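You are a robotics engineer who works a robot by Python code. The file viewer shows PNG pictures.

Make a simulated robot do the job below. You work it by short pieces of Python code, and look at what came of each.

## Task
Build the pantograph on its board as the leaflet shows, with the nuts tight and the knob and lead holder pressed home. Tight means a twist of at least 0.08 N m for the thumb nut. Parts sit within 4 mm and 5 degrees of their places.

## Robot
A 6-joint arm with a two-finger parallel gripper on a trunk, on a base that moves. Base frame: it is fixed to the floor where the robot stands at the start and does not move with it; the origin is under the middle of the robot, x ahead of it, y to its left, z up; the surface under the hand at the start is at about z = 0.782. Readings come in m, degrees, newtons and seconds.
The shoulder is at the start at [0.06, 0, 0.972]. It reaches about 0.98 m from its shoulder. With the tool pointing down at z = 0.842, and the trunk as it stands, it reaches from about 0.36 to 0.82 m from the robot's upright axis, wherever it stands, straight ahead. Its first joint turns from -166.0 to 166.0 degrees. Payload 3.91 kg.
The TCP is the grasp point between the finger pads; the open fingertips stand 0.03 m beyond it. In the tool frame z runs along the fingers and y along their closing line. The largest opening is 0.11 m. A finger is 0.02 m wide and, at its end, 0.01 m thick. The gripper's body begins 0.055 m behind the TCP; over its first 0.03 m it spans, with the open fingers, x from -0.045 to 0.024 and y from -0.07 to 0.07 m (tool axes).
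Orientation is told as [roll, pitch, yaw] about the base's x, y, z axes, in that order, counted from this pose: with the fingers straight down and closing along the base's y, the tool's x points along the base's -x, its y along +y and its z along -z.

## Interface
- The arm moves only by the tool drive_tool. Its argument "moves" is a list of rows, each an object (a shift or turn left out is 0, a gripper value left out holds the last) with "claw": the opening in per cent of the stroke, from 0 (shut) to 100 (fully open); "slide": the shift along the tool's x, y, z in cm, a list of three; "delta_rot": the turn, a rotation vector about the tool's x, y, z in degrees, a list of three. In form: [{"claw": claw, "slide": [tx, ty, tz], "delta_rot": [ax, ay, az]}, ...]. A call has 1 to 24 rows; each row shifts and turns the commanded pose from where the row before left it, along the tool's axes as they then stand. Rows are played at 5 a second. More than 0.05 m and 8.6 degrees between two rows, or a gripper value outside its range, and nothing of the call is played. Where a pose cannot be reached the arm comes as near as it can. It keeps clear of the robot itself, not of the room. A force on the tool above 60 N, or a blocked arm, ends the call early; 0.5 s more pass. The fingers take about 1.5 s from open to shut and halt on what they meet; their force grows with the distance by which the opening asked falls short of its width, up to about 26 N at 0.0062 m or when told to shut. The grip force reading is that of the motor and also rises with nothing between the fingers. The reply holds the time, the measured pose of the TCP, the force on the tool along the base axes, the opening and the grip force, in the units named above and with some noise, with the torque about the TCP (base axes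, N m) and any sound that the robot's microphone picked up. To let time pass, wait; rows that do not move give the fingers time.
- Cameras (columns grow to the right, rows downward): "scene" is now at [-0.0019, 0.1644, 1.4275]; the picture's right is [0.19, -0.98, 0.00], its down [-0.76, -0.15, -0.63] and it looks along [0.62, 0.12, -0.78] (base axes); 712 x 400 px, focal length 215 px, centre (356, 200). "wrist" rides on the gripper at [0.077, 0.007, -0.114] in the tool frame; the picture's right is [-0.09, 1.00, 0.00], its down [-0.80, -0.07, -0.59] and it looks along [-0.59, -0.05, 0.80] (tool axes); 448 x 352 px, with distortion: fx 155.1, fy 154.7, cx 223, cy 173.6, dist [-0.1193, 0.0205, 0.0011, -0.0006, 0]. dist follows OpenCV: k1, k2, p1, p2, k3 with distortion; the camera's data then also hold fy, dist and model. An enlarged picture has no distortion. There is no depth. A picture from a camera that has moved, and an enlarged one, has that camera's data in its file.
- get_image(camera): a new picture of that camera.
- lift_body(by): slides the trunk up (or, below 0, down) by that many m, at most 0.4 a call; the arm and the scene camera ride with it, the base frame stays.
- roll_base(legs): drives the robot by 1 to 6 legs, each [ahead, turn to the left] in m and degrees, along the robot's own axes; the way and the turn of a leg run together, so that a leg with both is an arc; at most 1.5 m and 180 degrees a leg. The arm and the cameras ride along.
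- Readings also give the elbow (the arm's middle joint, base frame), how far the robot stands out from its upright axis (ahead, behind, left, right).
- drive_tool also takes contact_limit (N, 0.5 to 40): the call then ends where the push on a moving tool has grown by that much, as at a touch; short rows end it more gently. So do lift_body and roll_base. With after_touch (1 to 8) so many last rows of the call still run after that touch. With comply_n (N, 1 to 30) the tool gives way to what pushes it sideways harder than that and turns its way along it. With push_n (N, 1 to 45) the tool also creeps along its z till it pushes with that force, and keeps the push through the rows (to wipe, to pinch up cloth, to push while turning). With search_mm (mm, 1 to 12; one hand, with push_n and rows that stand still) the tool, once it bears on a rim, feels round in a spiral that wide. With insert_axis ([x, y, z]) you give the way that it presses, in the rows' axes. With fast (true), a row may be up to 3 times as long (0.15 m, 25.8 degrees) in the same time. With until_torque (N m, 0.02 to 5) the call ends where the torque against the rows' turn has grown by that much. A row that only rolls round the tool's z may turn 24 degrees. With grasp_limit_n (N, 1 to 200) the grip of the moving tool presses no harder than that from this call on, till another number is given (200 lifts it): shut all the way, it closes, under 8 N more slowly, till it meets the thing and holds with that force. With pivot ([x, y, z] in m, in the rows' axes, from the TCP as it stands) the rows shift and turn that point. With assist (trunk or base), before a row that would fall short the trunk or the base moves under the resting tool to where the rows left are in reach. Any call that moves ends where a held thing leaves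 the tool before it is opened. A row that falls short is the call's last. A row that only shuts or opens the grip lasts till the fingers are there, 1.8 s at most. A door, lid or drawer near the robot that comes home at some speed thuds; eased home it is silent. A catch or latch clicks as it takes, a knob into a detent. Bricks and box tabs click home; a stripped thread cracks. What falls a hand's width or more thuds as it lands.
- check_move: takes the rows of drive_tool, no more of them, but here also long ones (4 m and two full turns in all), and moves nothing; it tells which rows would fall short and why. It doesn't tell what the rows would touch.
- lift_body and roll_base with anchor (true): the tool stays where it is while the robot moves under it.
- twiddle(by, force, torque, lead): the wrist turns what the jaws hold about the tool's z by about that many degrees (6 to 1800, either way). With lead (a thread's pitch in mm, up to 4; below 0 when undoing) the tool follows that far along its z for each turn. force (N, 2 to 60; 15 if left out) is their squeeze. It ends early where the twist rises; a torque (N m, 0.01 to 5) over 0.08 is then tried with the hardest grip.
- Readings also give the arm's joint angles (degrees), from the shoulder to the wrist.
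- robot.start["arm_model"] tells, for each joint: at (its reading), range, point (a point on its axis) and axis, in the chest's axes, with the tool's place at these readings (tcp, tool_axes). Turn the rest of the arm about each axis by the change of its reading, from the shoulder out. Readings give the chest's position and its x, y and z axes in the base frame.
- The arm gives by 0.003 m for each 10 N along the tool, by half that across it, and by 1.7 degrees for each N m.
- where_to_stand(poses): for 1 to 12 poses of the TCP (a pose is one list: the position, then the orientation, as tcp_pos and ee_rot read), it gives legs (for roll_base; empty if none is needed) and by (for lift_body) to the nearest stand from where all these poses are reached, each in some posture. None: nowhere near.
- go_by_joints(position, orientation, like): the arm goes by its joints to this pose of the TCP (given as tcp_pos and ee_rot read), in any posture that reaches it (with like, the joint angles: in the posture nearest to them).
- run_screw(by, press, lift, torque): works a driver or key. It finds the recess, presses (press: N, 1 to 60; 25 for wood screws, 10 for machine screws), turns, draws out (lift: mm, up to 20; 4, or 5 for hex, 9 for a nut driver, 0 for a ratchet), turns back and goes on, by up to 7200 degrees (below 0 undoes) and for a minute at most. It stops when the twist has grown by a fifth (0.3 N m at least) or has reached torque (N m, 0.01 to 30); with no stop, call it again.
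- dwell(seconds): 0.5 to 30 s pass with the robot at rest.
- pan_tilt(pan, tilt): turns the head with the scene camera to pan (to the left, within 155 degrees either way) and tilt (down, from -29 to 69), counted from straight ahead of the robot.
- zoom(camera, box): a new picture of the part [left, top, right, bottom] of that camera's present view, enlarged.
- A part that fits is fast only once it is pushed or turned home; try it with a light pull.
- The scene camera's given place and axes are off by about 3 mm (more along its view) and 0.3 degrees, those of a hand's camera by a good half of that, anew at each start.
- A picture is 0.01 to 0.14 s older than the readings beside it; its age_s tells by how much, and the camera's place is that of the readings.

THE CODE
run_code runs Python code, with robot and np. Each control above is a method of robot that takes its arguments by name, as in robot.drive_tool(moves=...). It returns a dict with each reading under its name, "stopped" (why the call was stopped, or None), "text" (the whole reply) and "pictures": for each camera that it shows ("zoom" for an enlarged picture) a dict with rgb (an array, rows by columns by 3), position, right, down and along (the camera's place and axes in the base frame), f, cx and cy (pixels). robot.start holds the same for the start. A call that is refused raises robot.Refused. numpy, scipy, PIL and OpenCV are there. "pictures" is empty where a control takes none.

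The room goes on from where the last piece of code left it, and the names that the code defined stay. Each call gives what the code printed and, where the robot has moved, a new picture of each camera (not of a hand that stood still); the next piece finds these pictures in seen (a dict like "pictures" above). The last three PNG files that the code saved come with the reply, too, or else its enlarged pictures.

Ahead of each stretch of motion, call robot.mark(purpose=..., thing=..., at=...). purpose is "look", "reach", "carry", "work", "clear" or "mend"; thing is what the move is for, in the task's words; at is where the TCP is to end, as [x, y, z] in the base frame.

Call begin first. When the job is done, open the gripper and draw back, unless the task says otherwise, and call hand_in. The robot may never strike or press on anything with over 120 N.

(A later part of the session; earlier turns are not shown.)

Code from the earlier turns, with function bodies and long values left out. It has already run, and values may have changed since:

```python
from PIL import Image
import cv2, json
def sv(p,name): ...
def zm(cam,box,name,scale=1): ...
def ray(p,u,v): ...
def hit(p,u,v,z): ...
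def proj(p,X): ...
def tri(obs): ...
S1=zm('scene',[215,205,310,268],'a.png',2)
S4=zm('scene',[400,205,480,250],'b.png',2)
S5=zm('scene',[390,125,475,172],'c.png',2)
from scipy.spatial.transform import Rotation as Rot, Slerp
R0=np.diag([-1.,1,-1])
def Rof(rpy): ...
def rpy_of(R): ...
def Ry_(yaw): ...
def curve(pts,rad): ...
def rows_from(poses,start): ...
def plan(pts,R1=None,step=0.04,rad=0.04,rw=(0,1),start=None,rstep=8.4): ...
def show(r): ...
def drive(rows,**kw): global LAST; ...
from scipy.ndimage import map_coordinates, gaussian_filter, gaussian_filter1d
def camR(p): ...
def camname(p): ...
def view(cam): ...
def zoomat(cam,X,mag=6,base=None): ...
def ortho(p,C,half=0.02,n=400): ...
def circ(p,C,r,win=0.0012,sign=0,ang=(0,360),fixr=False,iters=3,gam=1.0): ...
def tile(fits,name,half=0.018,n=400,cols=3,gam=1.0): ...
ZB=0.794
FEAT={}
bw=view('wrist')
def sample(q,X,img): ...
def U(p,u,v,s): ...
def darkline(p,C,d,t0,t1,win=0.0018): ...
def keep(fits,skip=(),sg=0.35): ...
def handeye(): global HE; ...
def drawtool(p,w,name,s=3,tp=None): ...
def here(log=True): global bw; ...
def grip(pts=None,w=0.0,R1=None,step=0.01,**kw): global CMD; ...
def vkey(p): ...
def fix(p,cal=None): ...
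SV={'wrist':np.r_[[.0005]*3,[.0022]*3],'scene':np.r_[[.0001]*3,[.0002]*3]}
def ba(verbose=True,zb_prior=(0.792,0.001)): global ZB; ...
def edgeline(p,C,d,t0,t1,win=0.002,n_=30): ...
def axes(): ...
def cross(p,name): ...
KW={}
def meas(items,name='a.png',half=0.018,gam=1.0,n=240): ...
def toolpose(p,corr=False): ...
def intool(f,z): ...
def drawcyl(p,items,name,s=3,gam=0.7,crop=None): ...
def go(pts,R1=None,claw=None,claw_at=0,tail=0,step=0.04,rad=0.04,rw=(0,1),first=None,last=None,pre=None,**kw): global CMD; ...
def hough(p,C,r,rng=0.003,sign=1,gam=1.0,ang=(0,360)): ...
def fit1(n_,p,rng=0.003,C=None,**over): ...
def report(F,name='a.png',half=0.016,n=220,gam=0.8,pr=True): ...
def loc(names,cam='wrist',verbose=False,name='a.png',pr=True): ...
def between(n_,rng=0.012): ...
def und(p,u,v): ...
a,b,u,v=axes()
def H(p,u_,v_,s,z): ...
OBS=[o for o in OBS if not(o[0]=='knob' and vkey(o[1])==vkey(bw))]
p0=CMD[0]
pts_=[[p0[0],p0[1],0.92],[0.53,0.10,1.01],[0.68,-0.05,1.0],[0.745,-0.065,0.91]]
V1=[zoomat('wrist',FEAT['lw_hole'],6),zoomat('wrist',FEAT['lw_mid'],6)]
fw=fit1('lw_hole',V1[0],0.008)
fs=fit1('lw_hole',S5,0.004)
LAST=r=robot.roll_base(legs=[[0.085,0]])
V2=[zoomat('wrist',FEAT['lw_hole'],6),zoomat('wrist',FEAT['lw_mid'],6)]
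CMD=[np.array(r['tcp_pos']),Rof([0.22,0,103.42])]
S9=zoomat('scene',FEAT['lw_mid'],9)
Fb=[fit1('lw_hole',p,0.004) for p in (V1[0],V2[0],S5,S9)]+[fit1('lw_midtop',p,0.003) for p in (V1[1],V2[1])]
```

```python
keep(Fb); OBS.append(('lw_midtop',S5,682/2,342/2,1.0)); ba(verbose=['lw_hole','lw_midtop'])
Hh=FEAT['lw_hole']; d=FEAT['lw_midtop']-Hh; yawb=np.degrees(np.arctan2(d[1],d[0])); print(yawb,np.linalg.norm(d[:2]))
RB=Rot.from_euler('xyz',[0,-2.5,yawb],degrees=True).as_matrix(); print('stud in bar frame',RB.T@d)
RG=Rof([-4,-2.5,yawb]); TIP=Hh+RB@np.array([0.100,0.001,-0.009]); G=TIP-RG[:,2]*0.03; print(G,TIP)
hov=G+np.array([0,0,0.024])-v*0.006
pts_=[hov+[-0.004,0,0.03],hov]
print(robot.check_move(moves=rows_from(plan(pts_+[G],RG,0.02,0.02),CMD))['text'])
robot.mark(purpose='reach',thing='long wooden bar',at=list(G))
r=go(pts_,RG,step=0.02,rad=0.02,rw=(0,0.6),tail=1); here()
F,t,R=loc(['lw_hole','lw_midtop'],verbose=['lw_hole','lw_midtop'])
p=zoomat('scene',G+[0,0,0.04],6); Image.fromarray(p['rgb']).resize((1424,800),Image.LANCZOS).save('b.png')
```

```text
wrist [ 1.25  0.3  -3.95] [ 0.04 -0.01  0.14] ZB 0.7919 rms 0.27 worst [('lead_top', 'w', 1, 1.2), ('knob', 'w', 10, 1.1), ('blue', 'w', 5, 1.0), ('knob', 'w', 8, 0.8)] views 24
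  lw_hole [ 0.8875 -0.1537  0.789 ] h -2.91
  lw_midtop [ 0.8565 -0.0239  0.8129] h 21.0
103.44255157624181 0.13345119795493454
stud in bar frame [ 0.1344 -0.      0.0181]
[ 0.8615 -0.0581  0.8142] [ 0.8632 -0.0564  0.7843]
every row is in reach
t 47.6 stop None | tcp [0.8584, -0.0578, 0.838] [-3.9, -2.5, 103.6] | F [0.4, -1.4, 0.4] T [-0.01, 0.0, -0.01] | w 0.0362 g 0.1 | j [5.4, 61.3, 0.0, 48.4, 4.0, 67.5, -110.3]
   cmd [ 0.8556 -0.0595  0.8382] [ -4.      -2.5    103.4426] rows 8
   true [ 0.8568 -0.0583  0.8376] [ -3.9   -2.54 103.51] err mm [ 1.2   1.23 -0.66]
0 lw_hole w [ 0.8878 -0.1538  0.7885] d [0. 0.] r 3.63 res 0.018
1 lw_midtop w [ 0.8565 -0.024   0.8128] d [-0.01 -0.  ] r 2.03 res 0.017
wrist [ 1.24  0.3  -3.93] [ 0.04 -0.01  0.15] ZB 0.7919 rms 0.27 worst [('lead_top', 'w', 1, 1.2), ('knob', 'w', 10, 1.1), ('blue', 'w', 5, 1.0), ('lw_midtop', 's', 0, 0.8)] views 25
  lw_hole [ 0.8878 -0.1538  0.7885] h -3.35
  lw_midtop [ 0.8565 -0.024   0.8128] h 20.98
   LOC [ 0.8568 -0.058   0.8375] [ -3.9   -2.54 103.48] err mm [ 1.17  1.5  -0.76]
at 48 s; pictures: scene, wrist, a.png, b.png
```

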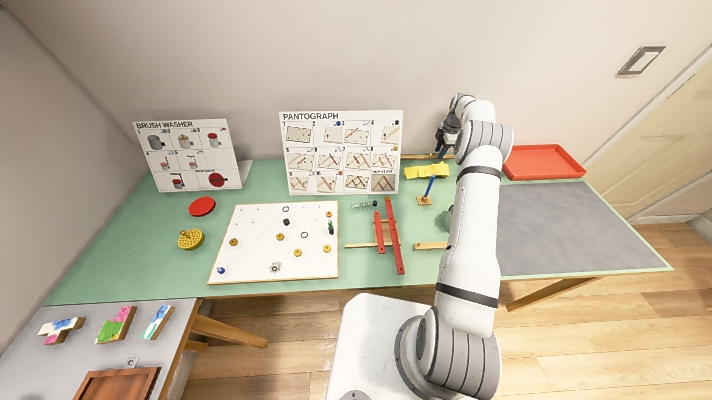

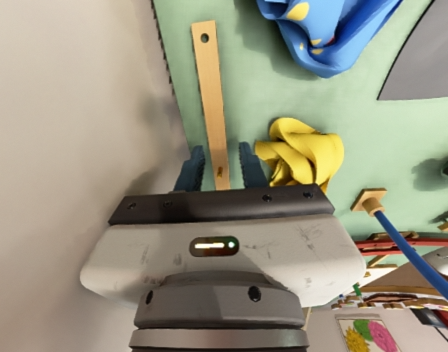

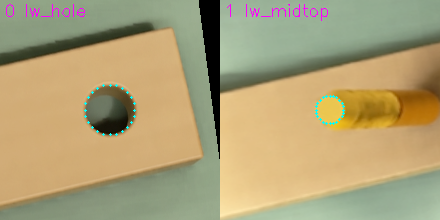

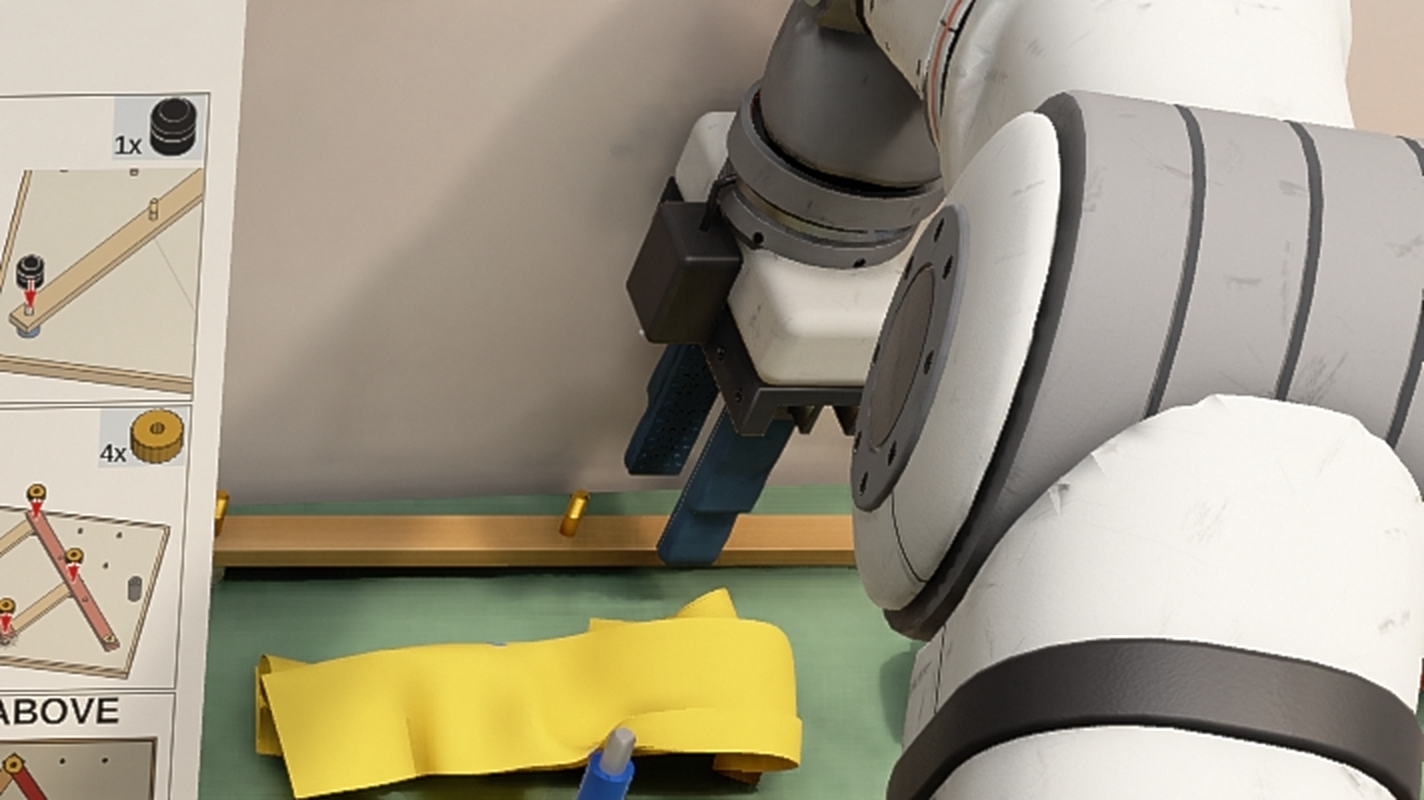

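```python
Xt=hit(fix(S9),1400/2.5,534.5/2.5,0.7895); o,d=ray(fix(S9),1392/2.5,562.5/2.5); print('bar thickness',Xt[2]-(o+d*((Xt-o)@v)/(d@v))[2])
Xt=H(S1,800,721,2,ZB); o,d=ray(fix(S1),808/2,744/2); print('board thickness',Xt[2]-(o+d*((Xt-o)@v)/(d@v))[2])
Hh=FEAT['lw_hole']; d=FEAT['lw_midtop']-Hh; yawb=np.degrees(np.arctan2(d[1],d[0]))
RB=Rot.from_euler('xyz',[0,-2.5,yawb],degrees=True).as_matrix(); print('stud in bar frame',RB.T@d)
RG=Rof([-3.2,-2.5,yawb]); TIP=Hh+RB@np.array([0.100,0.001,-0.0075]); G=TIP-RG[:,2]*0.03-(t-CMD[0]); print(G)
r=go([G+[-0.001,0,0.012],G],RG,step=0.005,rad=0.006,rw=(0,0.6),tail=1,contact_limit=5); here()
F,t,R=loc(['lw_hole','lw_midtop'],verbose=['lw_hole','lw_midtop'])
print('tip in bar frame',RB.T@(t+R[:,2]*0.03-FEAT['lw_hole']))
```

```text
bar thickness 0.007339755941805803
board thickness 0.013451435724913141
stud in bar frame [0.1345 0.     0.0185]
[ 0.8609 -0.0598  0.8161]
t 49.5 stop None | tcp [0.8603, -0.058, 0.8182] [-3.4, -2.5, 103.6] | F [-0.8, -0.8, -0.2] T [0.01, 0.01, -0.05] | w 0.0362 g 0.1 | j [5.5, 63.5, 0.0, 47.1, 3.8, 67.1, -110.4]
   cmd [ 0.8609 -0.0598  0.8161] [ -3.2     -2.5    103.5357] rows 8
   true [ 0.8606 -0.0582  0.8182] [ -3.41  -2.55 103.47] err mm [-0.23  1.6   2.1 ]
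0 lw_hole w [ 0.889  -0.1538  0.7866] d [0.05 0.01] r 3.71 res 0.018
1 lw_midtop w [ 0.8567 -0.0238  0.8121] d [-0.29 -0.16] r 1.95 res 0.099
wrist [ 1.14  0.22 -3.97] [ 0.05 -0.01  0.15] ZB 0.7919 rms 0.42 worst [('lw_midtop', 'w', 25, 5.3), ('lead_top', 'w', 1, 1.2), ('lw_midtop', 's', 0, 1.1), ('knob', 'w', 10, 1.1)] views 26
  lw_hole [ 0.8889 -0.1538  0.7867] h -5.27
  lw_midtop [ 0.857  -0.0237  0.8121] h 20.18
   LOC [ 0.8602 -0.059   0.8197] [ -3.36  -2.59 103.23] err mm [-0.66  0.79  3.63]
tip in bar frame [ 0.1003  0.004  -0.0013]
at 50 s; pictures: scene, wrist, a.png
```

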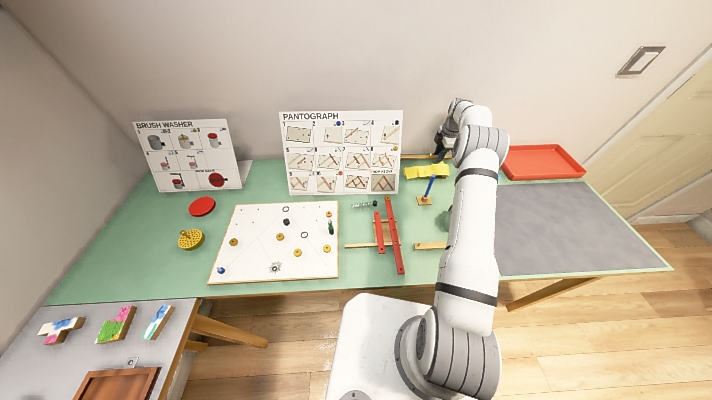

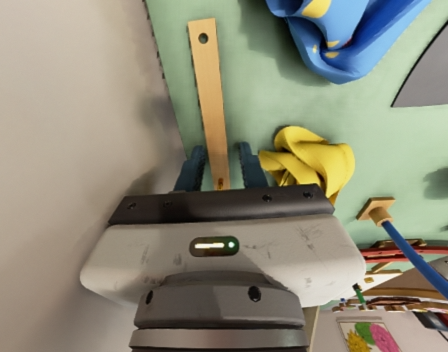

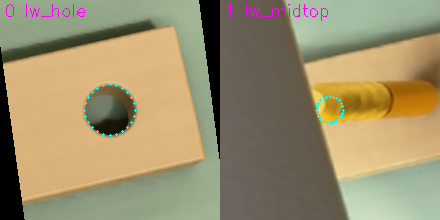

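```python
OBS=[o for o in OBS if not(o[0]=='lw_midtop' and vkey(o[1])==vkey(bw))]; ba(verbose=['lw_hole','lw_midtop'])
LB=(np.linalg.norm(FEAT['apex']-FEAT['junction'])+np.linalg.norm(FEAT['apex']-FEAT['ringR_j']))/2; print('L',LB)
def mline(a,b,n=30):
    a=np.array(a,float);b=np.array(b,float); return np.linspace(a,b,n),np.tile((b-a)/np.linalg.norm(b-a),(n,1))
def mcirc(c,r,a0=0,a1=360,n=36):
    th=np.radians(np.linspace(a0,a1,n,endpoint=False)); return np.array(c)+r*np.stack([np.cos(th),np.sin(th),0*th],1),np.stack([-np.sin(th),np.cos(th),0*th],1)
def cat(parts): return np.vstack([p[0] for p in parts]),np.vstack([p[1] for p in parts])
def fitmodel(model,pics,X0,Rm,par,sig,wins=(8,4,2.5,2),name='a.png',s=2,gam=0.8):
    # model(par,k)->(points,tangents) for picture k; x=[dpos(body),rotvec(body),dpar]
    par=np.array(par,float); sig=np.array(sig,float); x=np.zeros(6+len(par)); qs=[fix(p) for p in pics]; ims=[255*(p['rgb']/255.)**gam for p in pics]
    def world(x,k):
        Pm,Tm=model(par+x[6:],k); R=Rm@Rot.from_rotvec(x[3:6]).as_matrix(); return X0+Rm@x[:3]+Pm@R.T,Tm@R.T
    for w in wins:
        D=[]
        for k,q in enumerate(qs):
            Pw,Tw=world(x,k); uv=proj(q,Pw); tt=proj(q,Pw+1e-4*Tw)-uv; tt/=np.linalg.norm(tt,axis=1)[:,None]; nn=np.stack([-tt[:,1],tt[:,0]],1)
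            h,wd=ims[k].shape[:2]; ok=(uv[:,0]>w+3)&(uv[:,0]<wd-w-3)&(uv[:,1]>w+3)&(uv[:,1]<h-w-3)
            ss=np.arange(-w-2,w+2.01,0.1); Pq=uv[:,None]+nn[:,None]*ss[None,:,None]-0.5
            I=np.stack([map_coordinates(ims[k][...,c],[Pq[...,1],Pq[...,0]],order=1,mode='nearest') for c in range(3)],-1)
            G=np.linalg.norm(gaussian_filter1d(I,7,axis=1,order=1,mode='nearest'),axis=2)[:,20:-20]; j=G.argmax(1); ok&=(j>0)&(j<G.shape[1]-1)&(G.max(1)>0.25)
            D.append((ok,uv+nn*ss[20:-20][j][:,None],nn))
        def res(x): return np.r_[np.concatenate([((proj(qs[k],world(x,k)[0])-E)*nn).sum(1)[ok] for k,(ok,E,nn) in enumerate(D)])/0.7,x/sig]
        for it in range(5):
            r0=res(x); J=np.stack([(res(x+1e-7*np.eye(len(x))[i])-r0)/1e-7 for i in range(len(x))],1)
            ww=np.ones(len(r0)); ww[:-len(x)]=1/(1+(r0[:-len(x)]/(w/2.5))**2); Hs=J.T@(J*ww[:,None]); x=x-np.linalg.solve(Hs,J.T@(ww*r0))
    sd=np.sqrt(np.diag(np.linalg.inv(Hs))); e=np.abs(res(x)[:-len(x)])*0.7
    print('   fit dpos',(x[:3]*1e3).round(2),'drot',np.degrees(x[3:6]).round(2),'par',((par+x[6:])*1e3).round(2),'| sd',(sd[:3]*1e3).round(2),np.degrees(sd[3:6]).round(2),'| n',len(e),'med px',np.median(e).round(2))
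    out=[]
    for k,q in enumerate(qs):
        im=np.ascontiguousarray(cv2.resize(ims[k].astype(np.uint8),None,fx=s,fy=s,interpolation=cv2.INTER_CUBIC))
        for e_ in proj(q,world(x,k)[0])*s:
            if np.abs(e_).max()<1e4: cv2.circle(im,(int(e_[0]),int(e_[1])),1,(0,0,255),-1)
        if im.shape[1]!=448*s: im=im[24*s:376*s,132*s:580*s]
        out.append(im)
    if len(out)>2:
        while len(out)%2: out.append(out[0]*0)
        im=np.vstack([np.hstack(out[i:i+2]) for i in range(0,len(out),2)])
    else: im=np.hstack(out)
    Image.fromarray(im).save(name)
    return X0+Rm@x[:3],Rm@Rot.from_rotvec(x[3:6]).as_matrix(),par+x[6:]
def m_lw(par,k):
    W,E,rh,rs=par
    return cat([mcirc([0,0,0],rh),mline([-E,-.008,0],[-E,.008,0],12)]+[mline([a,s*W/2,0],[b,s*W/2,0],n) for s in(-1,1) for a,b,n in[(-0.008,0.085,60),(0.125,0.143,10)]]+[mcirc([LB,0,0],rs,110,250,14),mcirc([LB,0,0.0075],rs,130,230,8)]+[mline([LB,s*rs,0.002],[LB,s*rs,0.014],10) for s in(-1,1)])
Hh=FEAT['lw_hole']; pics=[zoomat('wrist',Hh+RB@[s_,0,0],m) for s_,m in((0.015,4),(0.105,4))]
Xb,Rb,par=fitmodel(m_lw,pics,Hh,RB,[0.02,0.01,0.0036,0.003],[.003]*3+[.003,.005,.02]+[.001,.002,.0003,.0003],wins=(12,6,3,2))
t,R=toolpose(bw,True); print('tip in bar frame',Rb.T@(t+R[:,2]*0.03-Xb))
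```

```text
wrist [ 1.26  0.28 -4.01] [ 0.04 -0.    0.13] ZB 0.7919 rms 0.27 worst [('lead_top', 'w', 1, 1.2), ('knob', 'w', 10, 1.1), ('blue', 'w', 5, 1.0), ('knob', 'w', 8, 0.8)] views 26
  lw_hole [ 0.8882 -0.1536  0.7883] h -3.61
  lw_midtop [ 0.8569 -0.0236  0.8127] h 20.81
L 0.13473145657798935
   fit dpos [ 0.01 -0.01  0.1 ] drot [ 0.08 -0.12  0.04] par [19.74 10.    3.65  2.97] | sd [0.07 0.07 0.43] [0.16 0.21 0.04] | n 195 med px 0.11
tip in bar frame [ 0.0997  0.0038 -0.0048]
at 50 s; pictures: a.png
```

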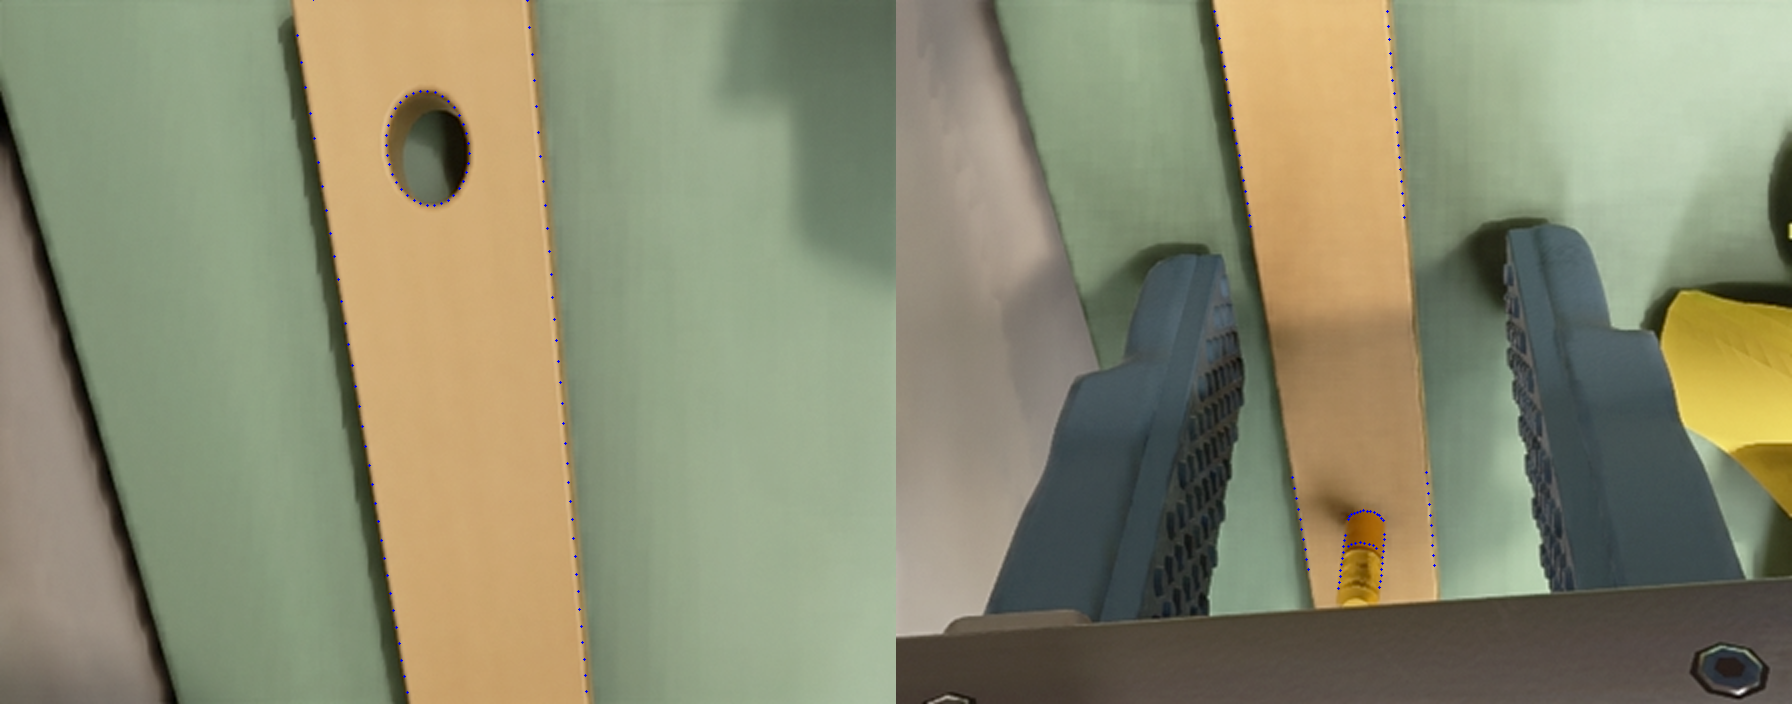

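```python
r=go([CMD[0]+v*0.0015+[0,0,-0.0033]],step=0.002,tail=1,contact_limit=5)
if not r['stopped']: r=grip()
here()
pics=[zoomat('wrist',Hh+RB@[s_,0,0],m) for s_,m in((0.008,4),(0.105,4))]
Xb,Rb,par=fitmodel(m_lw,pics,Xb-v*0.002,Rb,par,[.003]*3+[.05,.02,.02]+[.00005,.0001,.0001,.0001],wins=(20,12,6,3,2))
t,R=toolpose(bw,True); print('tip in bar frame',Rb.T@(t+R[:,2]*0.03-Xb),'bar vs tool',Rot.from_matrix((R@R0).T@Rb).as_euler('xyz',degrees=True))
```

```text
t 50.3 stop None | tcp [0.8609, -0.059, 0.8127] [-3.4, -2.5, 103.6] | F [-0.1, 0.5, 0.6] T [-0.01, -0.03, 0.03] | w 0.0362 g 0.0 | j [5.5, 63.9, 0.0, 46.9, 3.8, 66.8, -110.4]
   cmd [ 0.8623 -0.0594  0.8128] [ -3.2     -2.5    103.5357] rows 3
t 51.1 stop None | tcp [0.8606, -0.059, 0.8133] [-3.4, -2.5, 103.6] | F [-0.1, -0.1, -0.4] T [0.06, -0.03, 0.02] | w 0.019 g 26.5 | j [5.5, 64.0, 0.0, 46.7, 3.8, 67.0, -110.3]
   true [ 0.8614 -0.0589  0.8131] [ -3.39  -2.66 103.44] err mm [-0.94  0.54  0.35]
   fit dpos [0.82 1.97 3.54] drot [ 8.88 -1.6  -0.26] par [19.72 10.    3.55  2.94] | sd [0.08 0.06 0.53] [0.71 0.27 0.05] | n 162 med px 0.25
tip in bar frame [ 0.0982 -0.0037 -0.0156] bar vs tool [12.3562 -1.5138 -0.3334]
at 51 s; pictures: scene, wrist, a.png
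```

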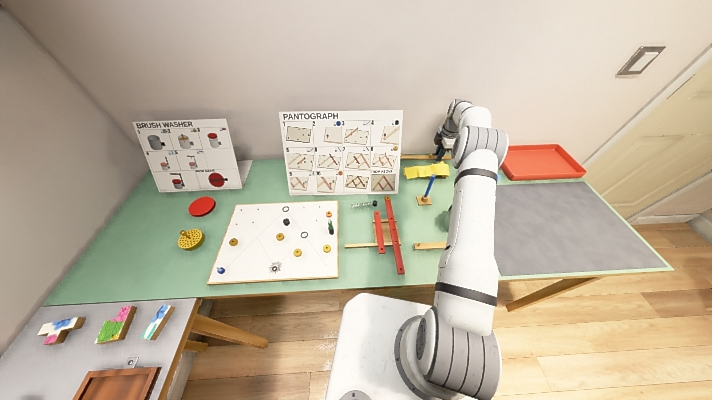

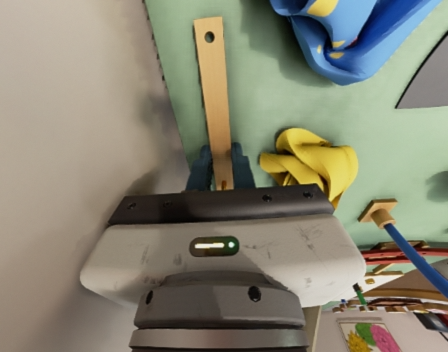

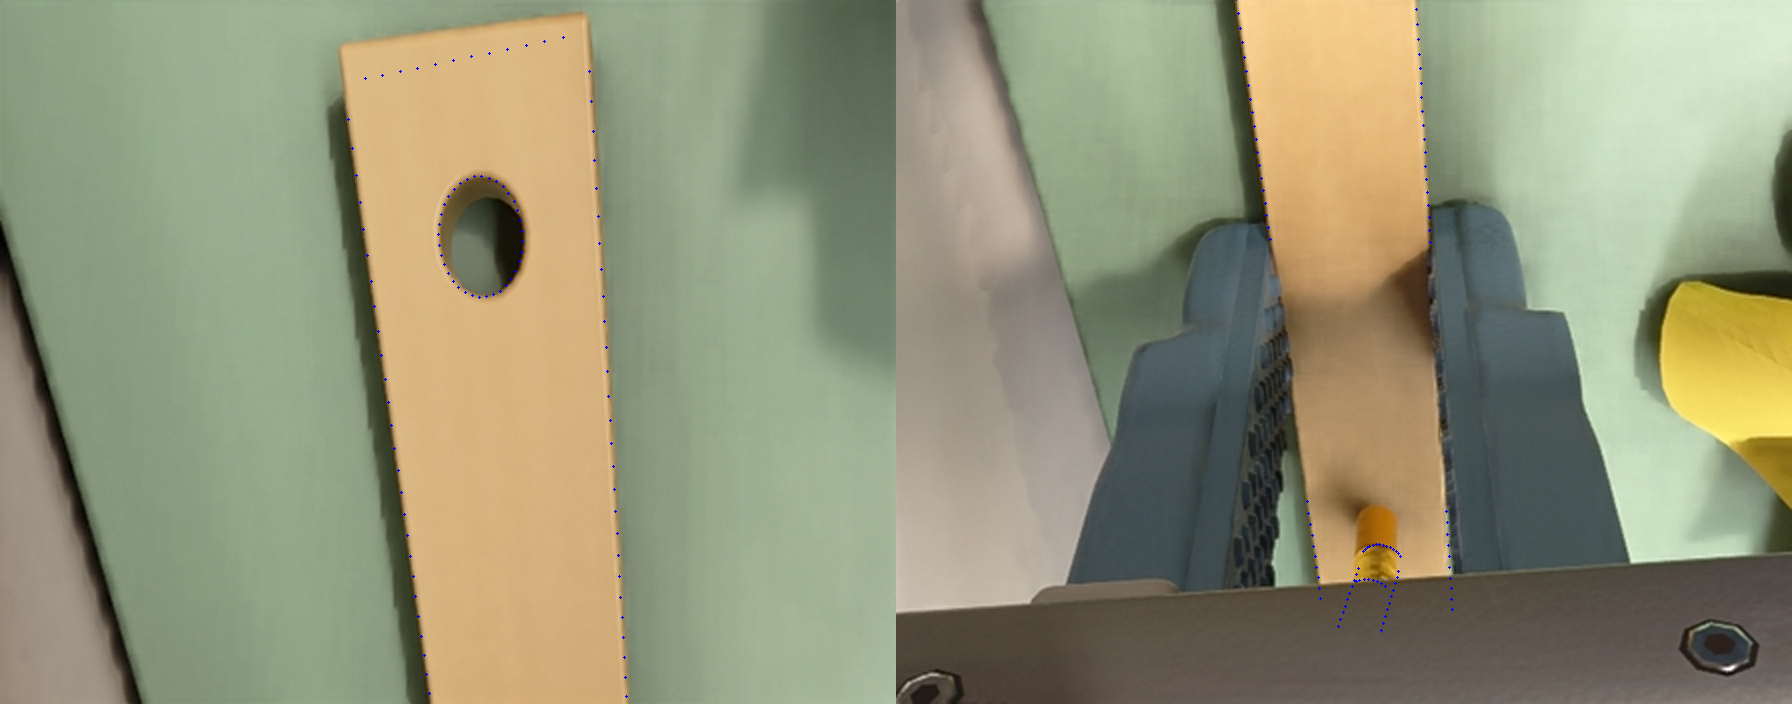

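```python
def m_lw(par,k):
    W,E,rh,rs=par
    return cat([mcirc([0,0,0],rh),mline([-E,-.008,0],[-E,.008,0],12)]+[mline([a,s*W/2,0],[b,s*W/2,0],n) for s in(-1,1) for a,b,n in[(-0.008,0.085,60),(0.125,0.143,10)]]+[mcirc([LB,0,0],rs,110,250,14),mcirc([LB,0,0.0075],rs,130,230,8)]+[mline([LB,s*rs,0.001],[LB,s*rs,0.011],10) for s in(-1,1)])
fh=fit1('lw_hole',pics[0],0.005,C=Hh-v*0.003); print(fh['C'],fh['r'])
Xb,Rb,par=fitmodel(m_lw,pics,fh['C'],R@R0,[0.01974,0.012,0.00365,0.00297],[.003]*3+[.05,.02,.02]+[.0003,.001,.0001,.0001],wins=(8,5,3,2))
print('tip in bar frame',Rb.T@(t+R[:,2]*0.03-Xb),'bar vs tool',Rot.from_matrix((R@R0).T@Rb).as_euler('xyz',degrees=True))
INH=(R.T@(Xb-t),R.T@Rb); print(INH[0])
```

```text
[ 0.8846 -0.1542  0.7883] 0.003641902298337408
   fit dpos [-0.35 -0.17 -2.43] drot [ 3.01 -0.86 -0.37] par [20.02 12.04  3.68  2.93] | sd [0.09 0.04 0.57] [0.45 0.29 0.03] | n 190 med px 0.18
tip in bar frame [ 0.0994 -0.0004 -0.0088] bar vs tool [ 3.0158 -0.8454 -0.3922]
[0.0995 0.0006 0.0226]
at 51 s; pictures: a.png
```

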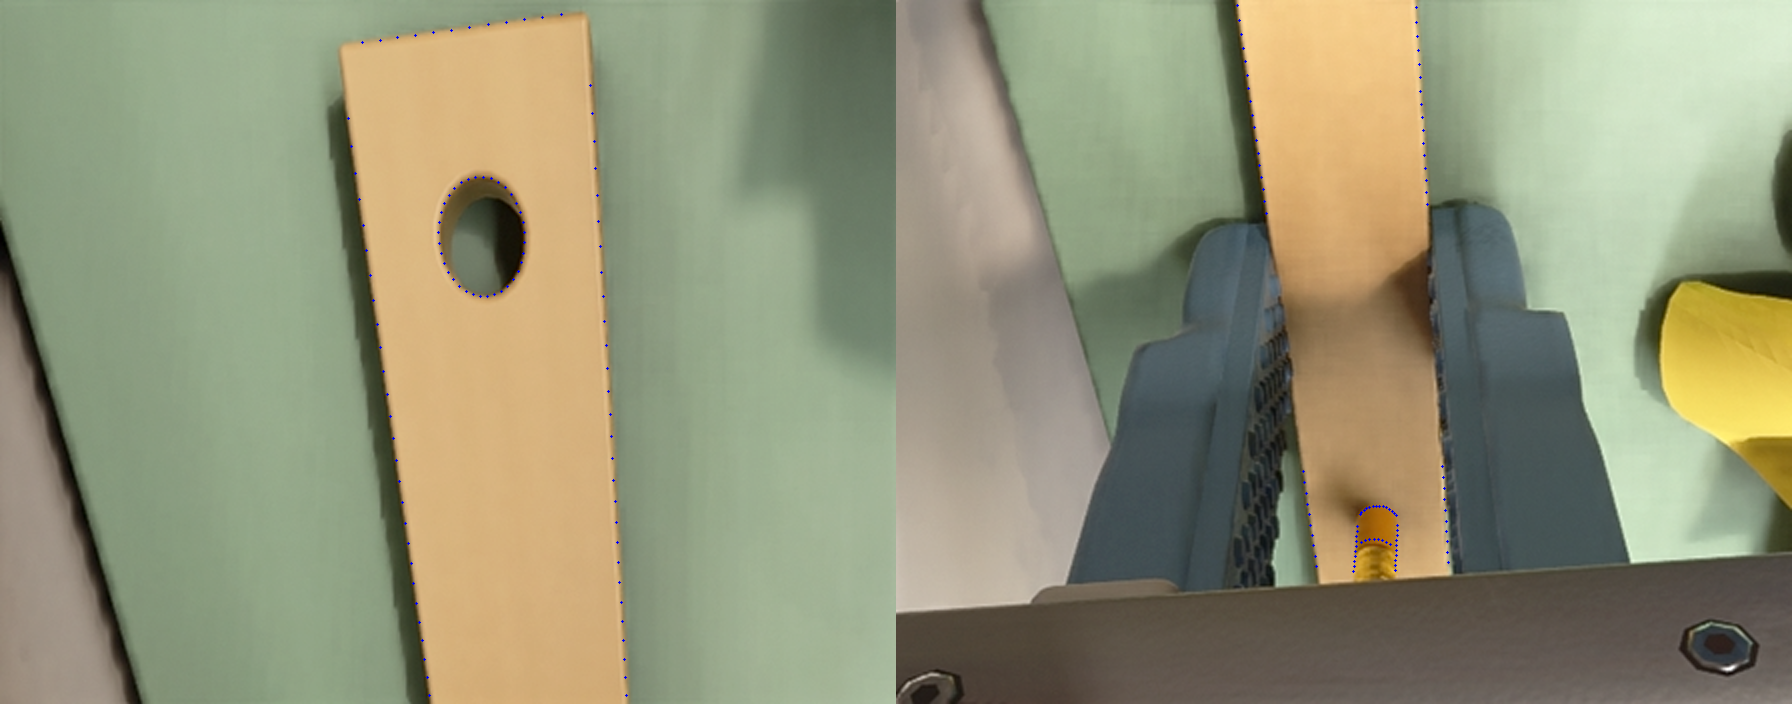

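```python
def UV(u_,v_,z): return np.r_[(u*u_+v*v_)[:2],z]
def clear(poses,toolpts,start=None):
    best={}; p0,R0_=start or CMD; seq=[]
    for q,Q in poses:
        rv=Rot.from_matrix(R0_.T@Q).as_rotvec()
        for f in(.33,.66,1): seq.append((p0+(q-p0)*f,R0_@Rot.from_rotvec(rv*f).as_matrix()))
        p0,R0_=q,Q
    for q,Q in seq:
        X=q+toolpts@Q.T; uu,vv,z=X@u,X@v,X[:,2]
        def cyl(c,r_,zt): return np.hypot(np.maximum(np.hypot(X[:,0]-c[0],X[:,1]-c[1])-r_,0),np.maximum(z-zt,0))
        D={'wall':0.885-vv,'leaflet':np.maximum.reduce([uu-0.052,-0.378-uu,(0.63+(z-0.782)*0.53-vv)*0.88,z-1.055]),'rod':cyl((0.6,0.003),0.008,0.935),'cup':cyl((0.507,-0.102),0.045,0.857),'lead':cyl(FEAT['lead_top'],0.008,0.872)}
        for k in D: best[k]=round(min(best.get(k,9),float(D[k].min())),3)
    return best
HAND=np.array([[x,y,z] for x in np.linspace(-0.05,0.024,6) for y in np.linspace(-0.056,0.056,9) for z in(-0.055,-0.1)]+[[0.1,y,z] for y in(-.02,.03) for z in(-0.09,-0.14)]+[[x,y,z] for x in(-.01,.01) for y in(-.032,-.015,.015,.032) for z in(0.03,0,-0.03)])
BAR=np.array([[x,y,0.03] for x in np.linspace(-0.182,0.112,30) for y in(-.01,.01)]+[[-0.17,0,0.043]])
p0=CMD[0]
P1=[p0+[0,0,0.06]-v*0.012+u*0.006,UV(0.28,0.70,1.02),UV(0.2,0.54,1.02)]
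po=plan(P1,85,0.04,0.07,(0.35,1)); print(len(po),clear(po,np.vstack([HAND,BAR])))
O=np.r_[FEAT['post_top'][:2],ZB]; A=FEAT['apex']; yawA=np.degrees(np.arctan2(*(A-O)[1::-1])); print(yawA,np.linalg.norm(A-O))
def toolfor(Xb,Rb): R=Rb@INH[1].T; return Xb-R@INH[0],R
RBa=Rot.from_euler('z',yawA,degrees=True).as_matrix()
hov,Rh=toolfor(O+[0,0,0.0304+0.0073+0.010],RBa); print(hov,rpy_of(Rh))
P2=[UV(-0.15,0.47,0.99),hov+[0,0,0.07],hov]
po2=plan(P2,Rh,0.045,0.07,(0,0.9),start=po[-1]); print(len(po2),clear(po2,np.vstack([HAND,BAR]),po[-1]))
robot.mark(purpose='carry',thing='long wooden bar',at=list(hov-[0,0,0.028]))
r=go(P1,85,step=0.04,rad=0.07,rw=(0.35,1)); here()
def refit(model,spots,par,sigp,wins=(10,6,3,2),rs=[.03,.02,.01],ps=[.002]*3,name='a.png',extra=()):
    global INH,pics
    t,R=toolpose(bw,True); Xb=t+R@INH[0]; Rb=R@INH[1]
    pics=[zoomat('wrist',Xb+Rb@[s_,0,0],m,bw) for s_,m in spots]+[zoomat('scene',Xb+Rb@[s_,0,0],m) for s_,m in extra]
    Xb,Rb,par=fitmodel(model,pics,Xb,Rb,par,list(ps)+list(rs)+list(sigp),wins=wins,name=name)
    INH=(R.T@(Xb-t),R.T@Rb); print('   in hand',INH[0],Rot.from_matrix((R@R0).T@Rb).as_euler('xyz',degrees=True).round(2),'| world',Xb,Rot.from_matrix(Rb).as_euler('xyz',degrees=True).round(2)); return Xb,Rb
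parL=[0.0199,0.012,0.00366,0.00295]
Xb,Rb=refit(m_lw,((0.008,4),(0.105,4)),parL,[.0001,.0001,.0001,.0001])
```

```text
13 {'wall': 0.009, 'leaflet': 0.026, 'rod': 0.055, 'cup': 0.133, 'lead': 0.282}
-21.343004267321547 0.2699742417296689
[0.3061 0.5614 0.8608] [ -3.0103   0.8648 -20.9958]
19 {'wall': 0.233, 'leaflet': 0.062, 'rod': 0.052, 'cup': 0.124, 'lead': 0.07}
t 54.1 stop None | tcp [0.5696, -0.0666, 1.0189] [0.0, 0.1, 85.2] | F [0.0, 0.6, -0.2] T [-0.05, -0.01, 0.0] | w 0.0189 g 26.0 | j [8.3, 10.3, 0.0, 106.8, -0.1, 62.9, -93.4]
   cmd [ 0.5719 -0.0672  1.02  ] [ 0.  0. 85.] rows 13
   true [ 0.5707 -0.0656  1.0186] [-0.1   0.04 85.29] err mm [-1.24  1.64 -1.42]
   fit dpos [0.03 0.01 0.31] drot [0.2  0.17 0.05] par [19.97 12.03  3.72  2.93] | sd [0.08 0.05 0.45] [0.42 0.24 0.03] | n 190 med px 0.3
   in hand [0.0994 0.0006 0.0223] [ 3.21 -0.67 -0.33] | world [ 0.5619 -0.1647  0.9963] [ 3.11 -0.64 84.96]
at 54 s; pictures: scene, wrist, a.png
```

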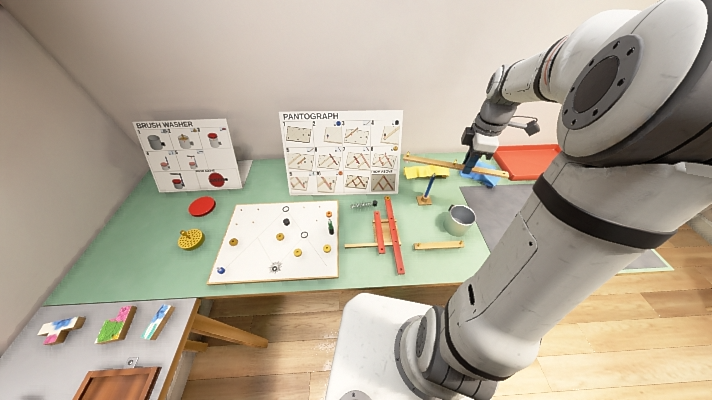

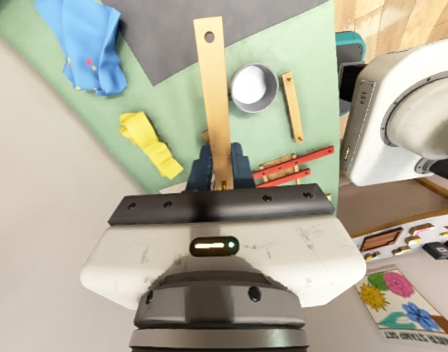

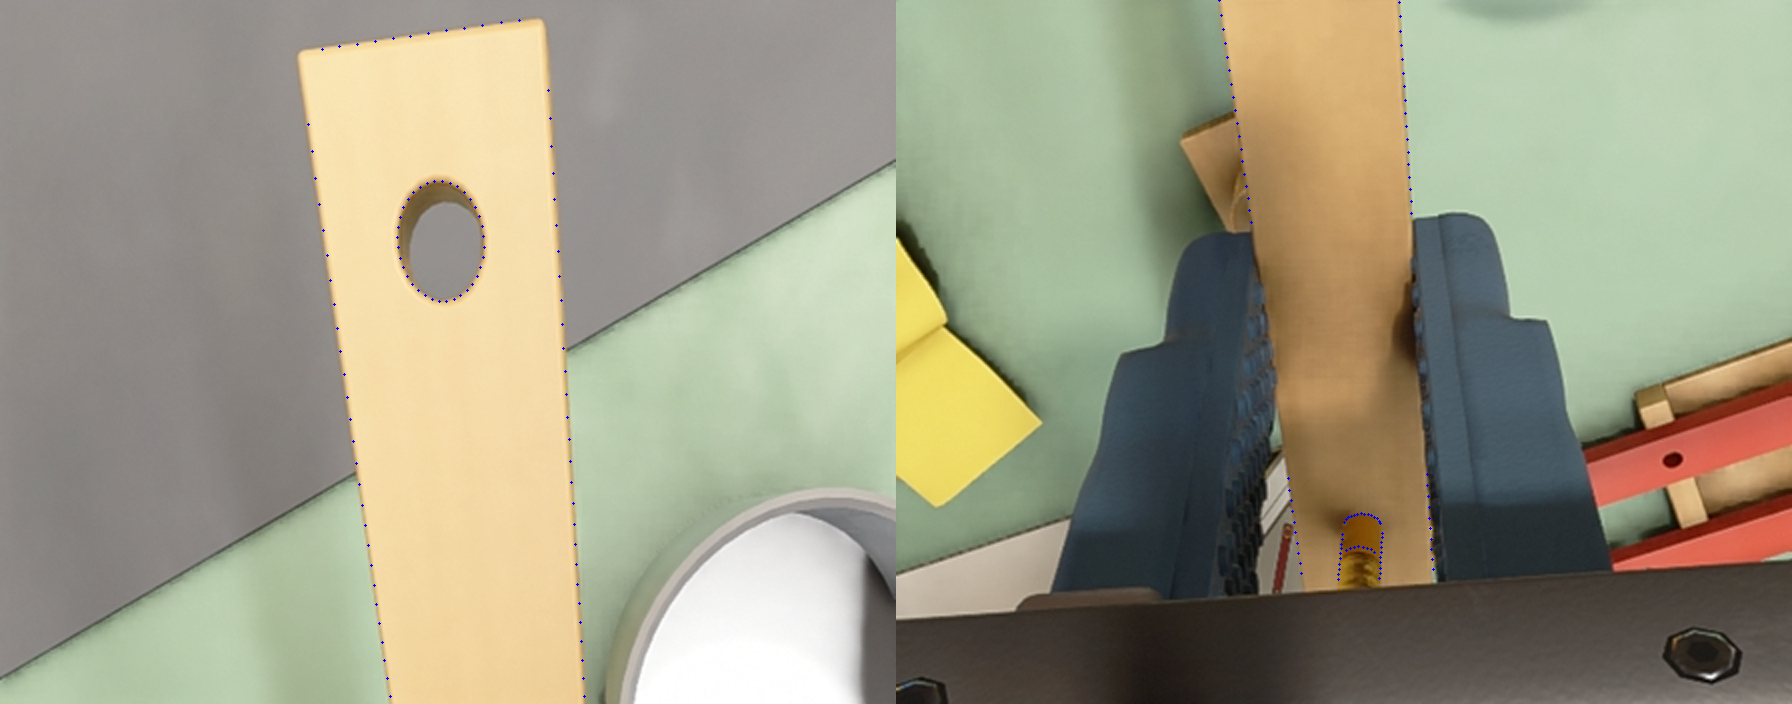

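```python
pf=zoomat('scene',Xb+Rb@[2*LB,0,0],6); e=Xb+Rb@[2*LB,0,0]
drawcyl(pf,[(e,0.003,(255,0,0)),(e+Rb[:,2]*0.0185,0.002,(255,0,0)),(e-Rb[:,2]*0.0195,0.008,(0,0,255))],'b.png',s=8,crop=400)
FEAT['sw_T']=H(S4,348,391,2,0.818); FEAT['sw_R']=H(S4,1066,357,2,0.818)
V3=[zoomat('wrist',FEAT['sw_T'],6),zoomat('wrist',FEAT['sw_R'],6)]; V3s=zoomat('scene',(FEAT['sw_T']+FEAT['sw_R'])/2,6); V3r=zoomat('scene',[0.44,0.125,0.80],5)
hov,Rh=toolfor(O+[0,0,0.0304+0.0073+0.008],RBa)
r=go([UV(-0.15,0.47,0.99),hov+[0,0,0.07],hov],Rh,step=0.045,rad=0.07,rw=(0,0.9),tail=2); here()
F,t,R=loc(['nut1b','nut2b','nut3','post_top','knob','corner_paper_FL','corner_BL','corner_FR'],name='c.png')
Xb,Rb=refit(m_lw,((0.008,4),(0.105,4)),parL,[.0001,.0001,.0001,.0001])
```

```text
t 58.4 stop None | tcp [0.3066, 0.5623, 0.8577] [-3.1, 1.0, -21.0] | F [-0.5, -0.5, -0.5] T [0.03, 0.03, -0.02] | w 0.0189 g 25.6 | j [-71.3, 39.8, 0.0, 87.3, 1.2, 55.9, 91.6]
   cmd [0.306  0.5614 0.8588] [ -3.2075   0.6911 -21.0497] rows 21
   true [0.3048 0.5611 0.8558] [ -3.04   0.88 -21.05] err mm [-1.19 -0.31 -2.99]
0 nut1b w [0.3058 0.611  0.803 ] d [ 0.02 -0.05] r 3.34 res 0.049
1 nut2b w [0.3516 0.4713 0.8029] d [0.04 0.01] r 3.49 res 0.075
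2 nut3 w [0.3091 0.3952 0.8029] d [-0.03  0.07] r 3.33 res 0.018
3 post_top w [0.2126 0.5965 0.8223] d [-0.01 -0.02] r 1.77 res 0.067
4 knob w [0.4107 0.4707 0.8116] d [ 2.5  -0.88] r 7.03 res 0.153
5 corner_paper_FL w [0.1766 0.6185 0.792 ] d [ 0.21 -0.23] r 2.0 res 0.0
6 corner_BL w [0.4478 0.6845 0.792 ] d [-0.4  -0.36] r 2.0 res 0.0
7 corner_FR w [0.2638 0.2599 0.792 ] d [-0.03  0.38] r 2.0 res 0.0
wrist [ 1.26  0.3  -4.08] [0.03 0.   0.12] ZB 0.792 rms 0.33 worst [('post_top', 'w', 26, 2.1), ('nut1b', 'w', 26, 1.3), ('nut1b', 'w', 16, 1.3), ('lead_top', 'w', 1, 1.2)] views 27
   LOC [0.3062 0.5616 0.8568] [ -3.07   0.93 -21.03] err mm [ 0.18  0.24 -1.93]
   fit dpos [ 0.1  -0.47 -0.3 ] drot [-0.77 -0.19  0.18] par [19.84 12.07  3.7   2.94] | sd [0.08 0.06 0.48] [0.41 0.25 0.04] | n 185 med px 0.18
   in hand [0.0993 0.0001 0.0227] [ 2.44 -0.87 -0.16] | world [0.2127 0.5964 0.8358] [ -0.64   0.05 -21.15]
at 58 s; pictures: scene, wrist, b.png, c.png, a.png
```

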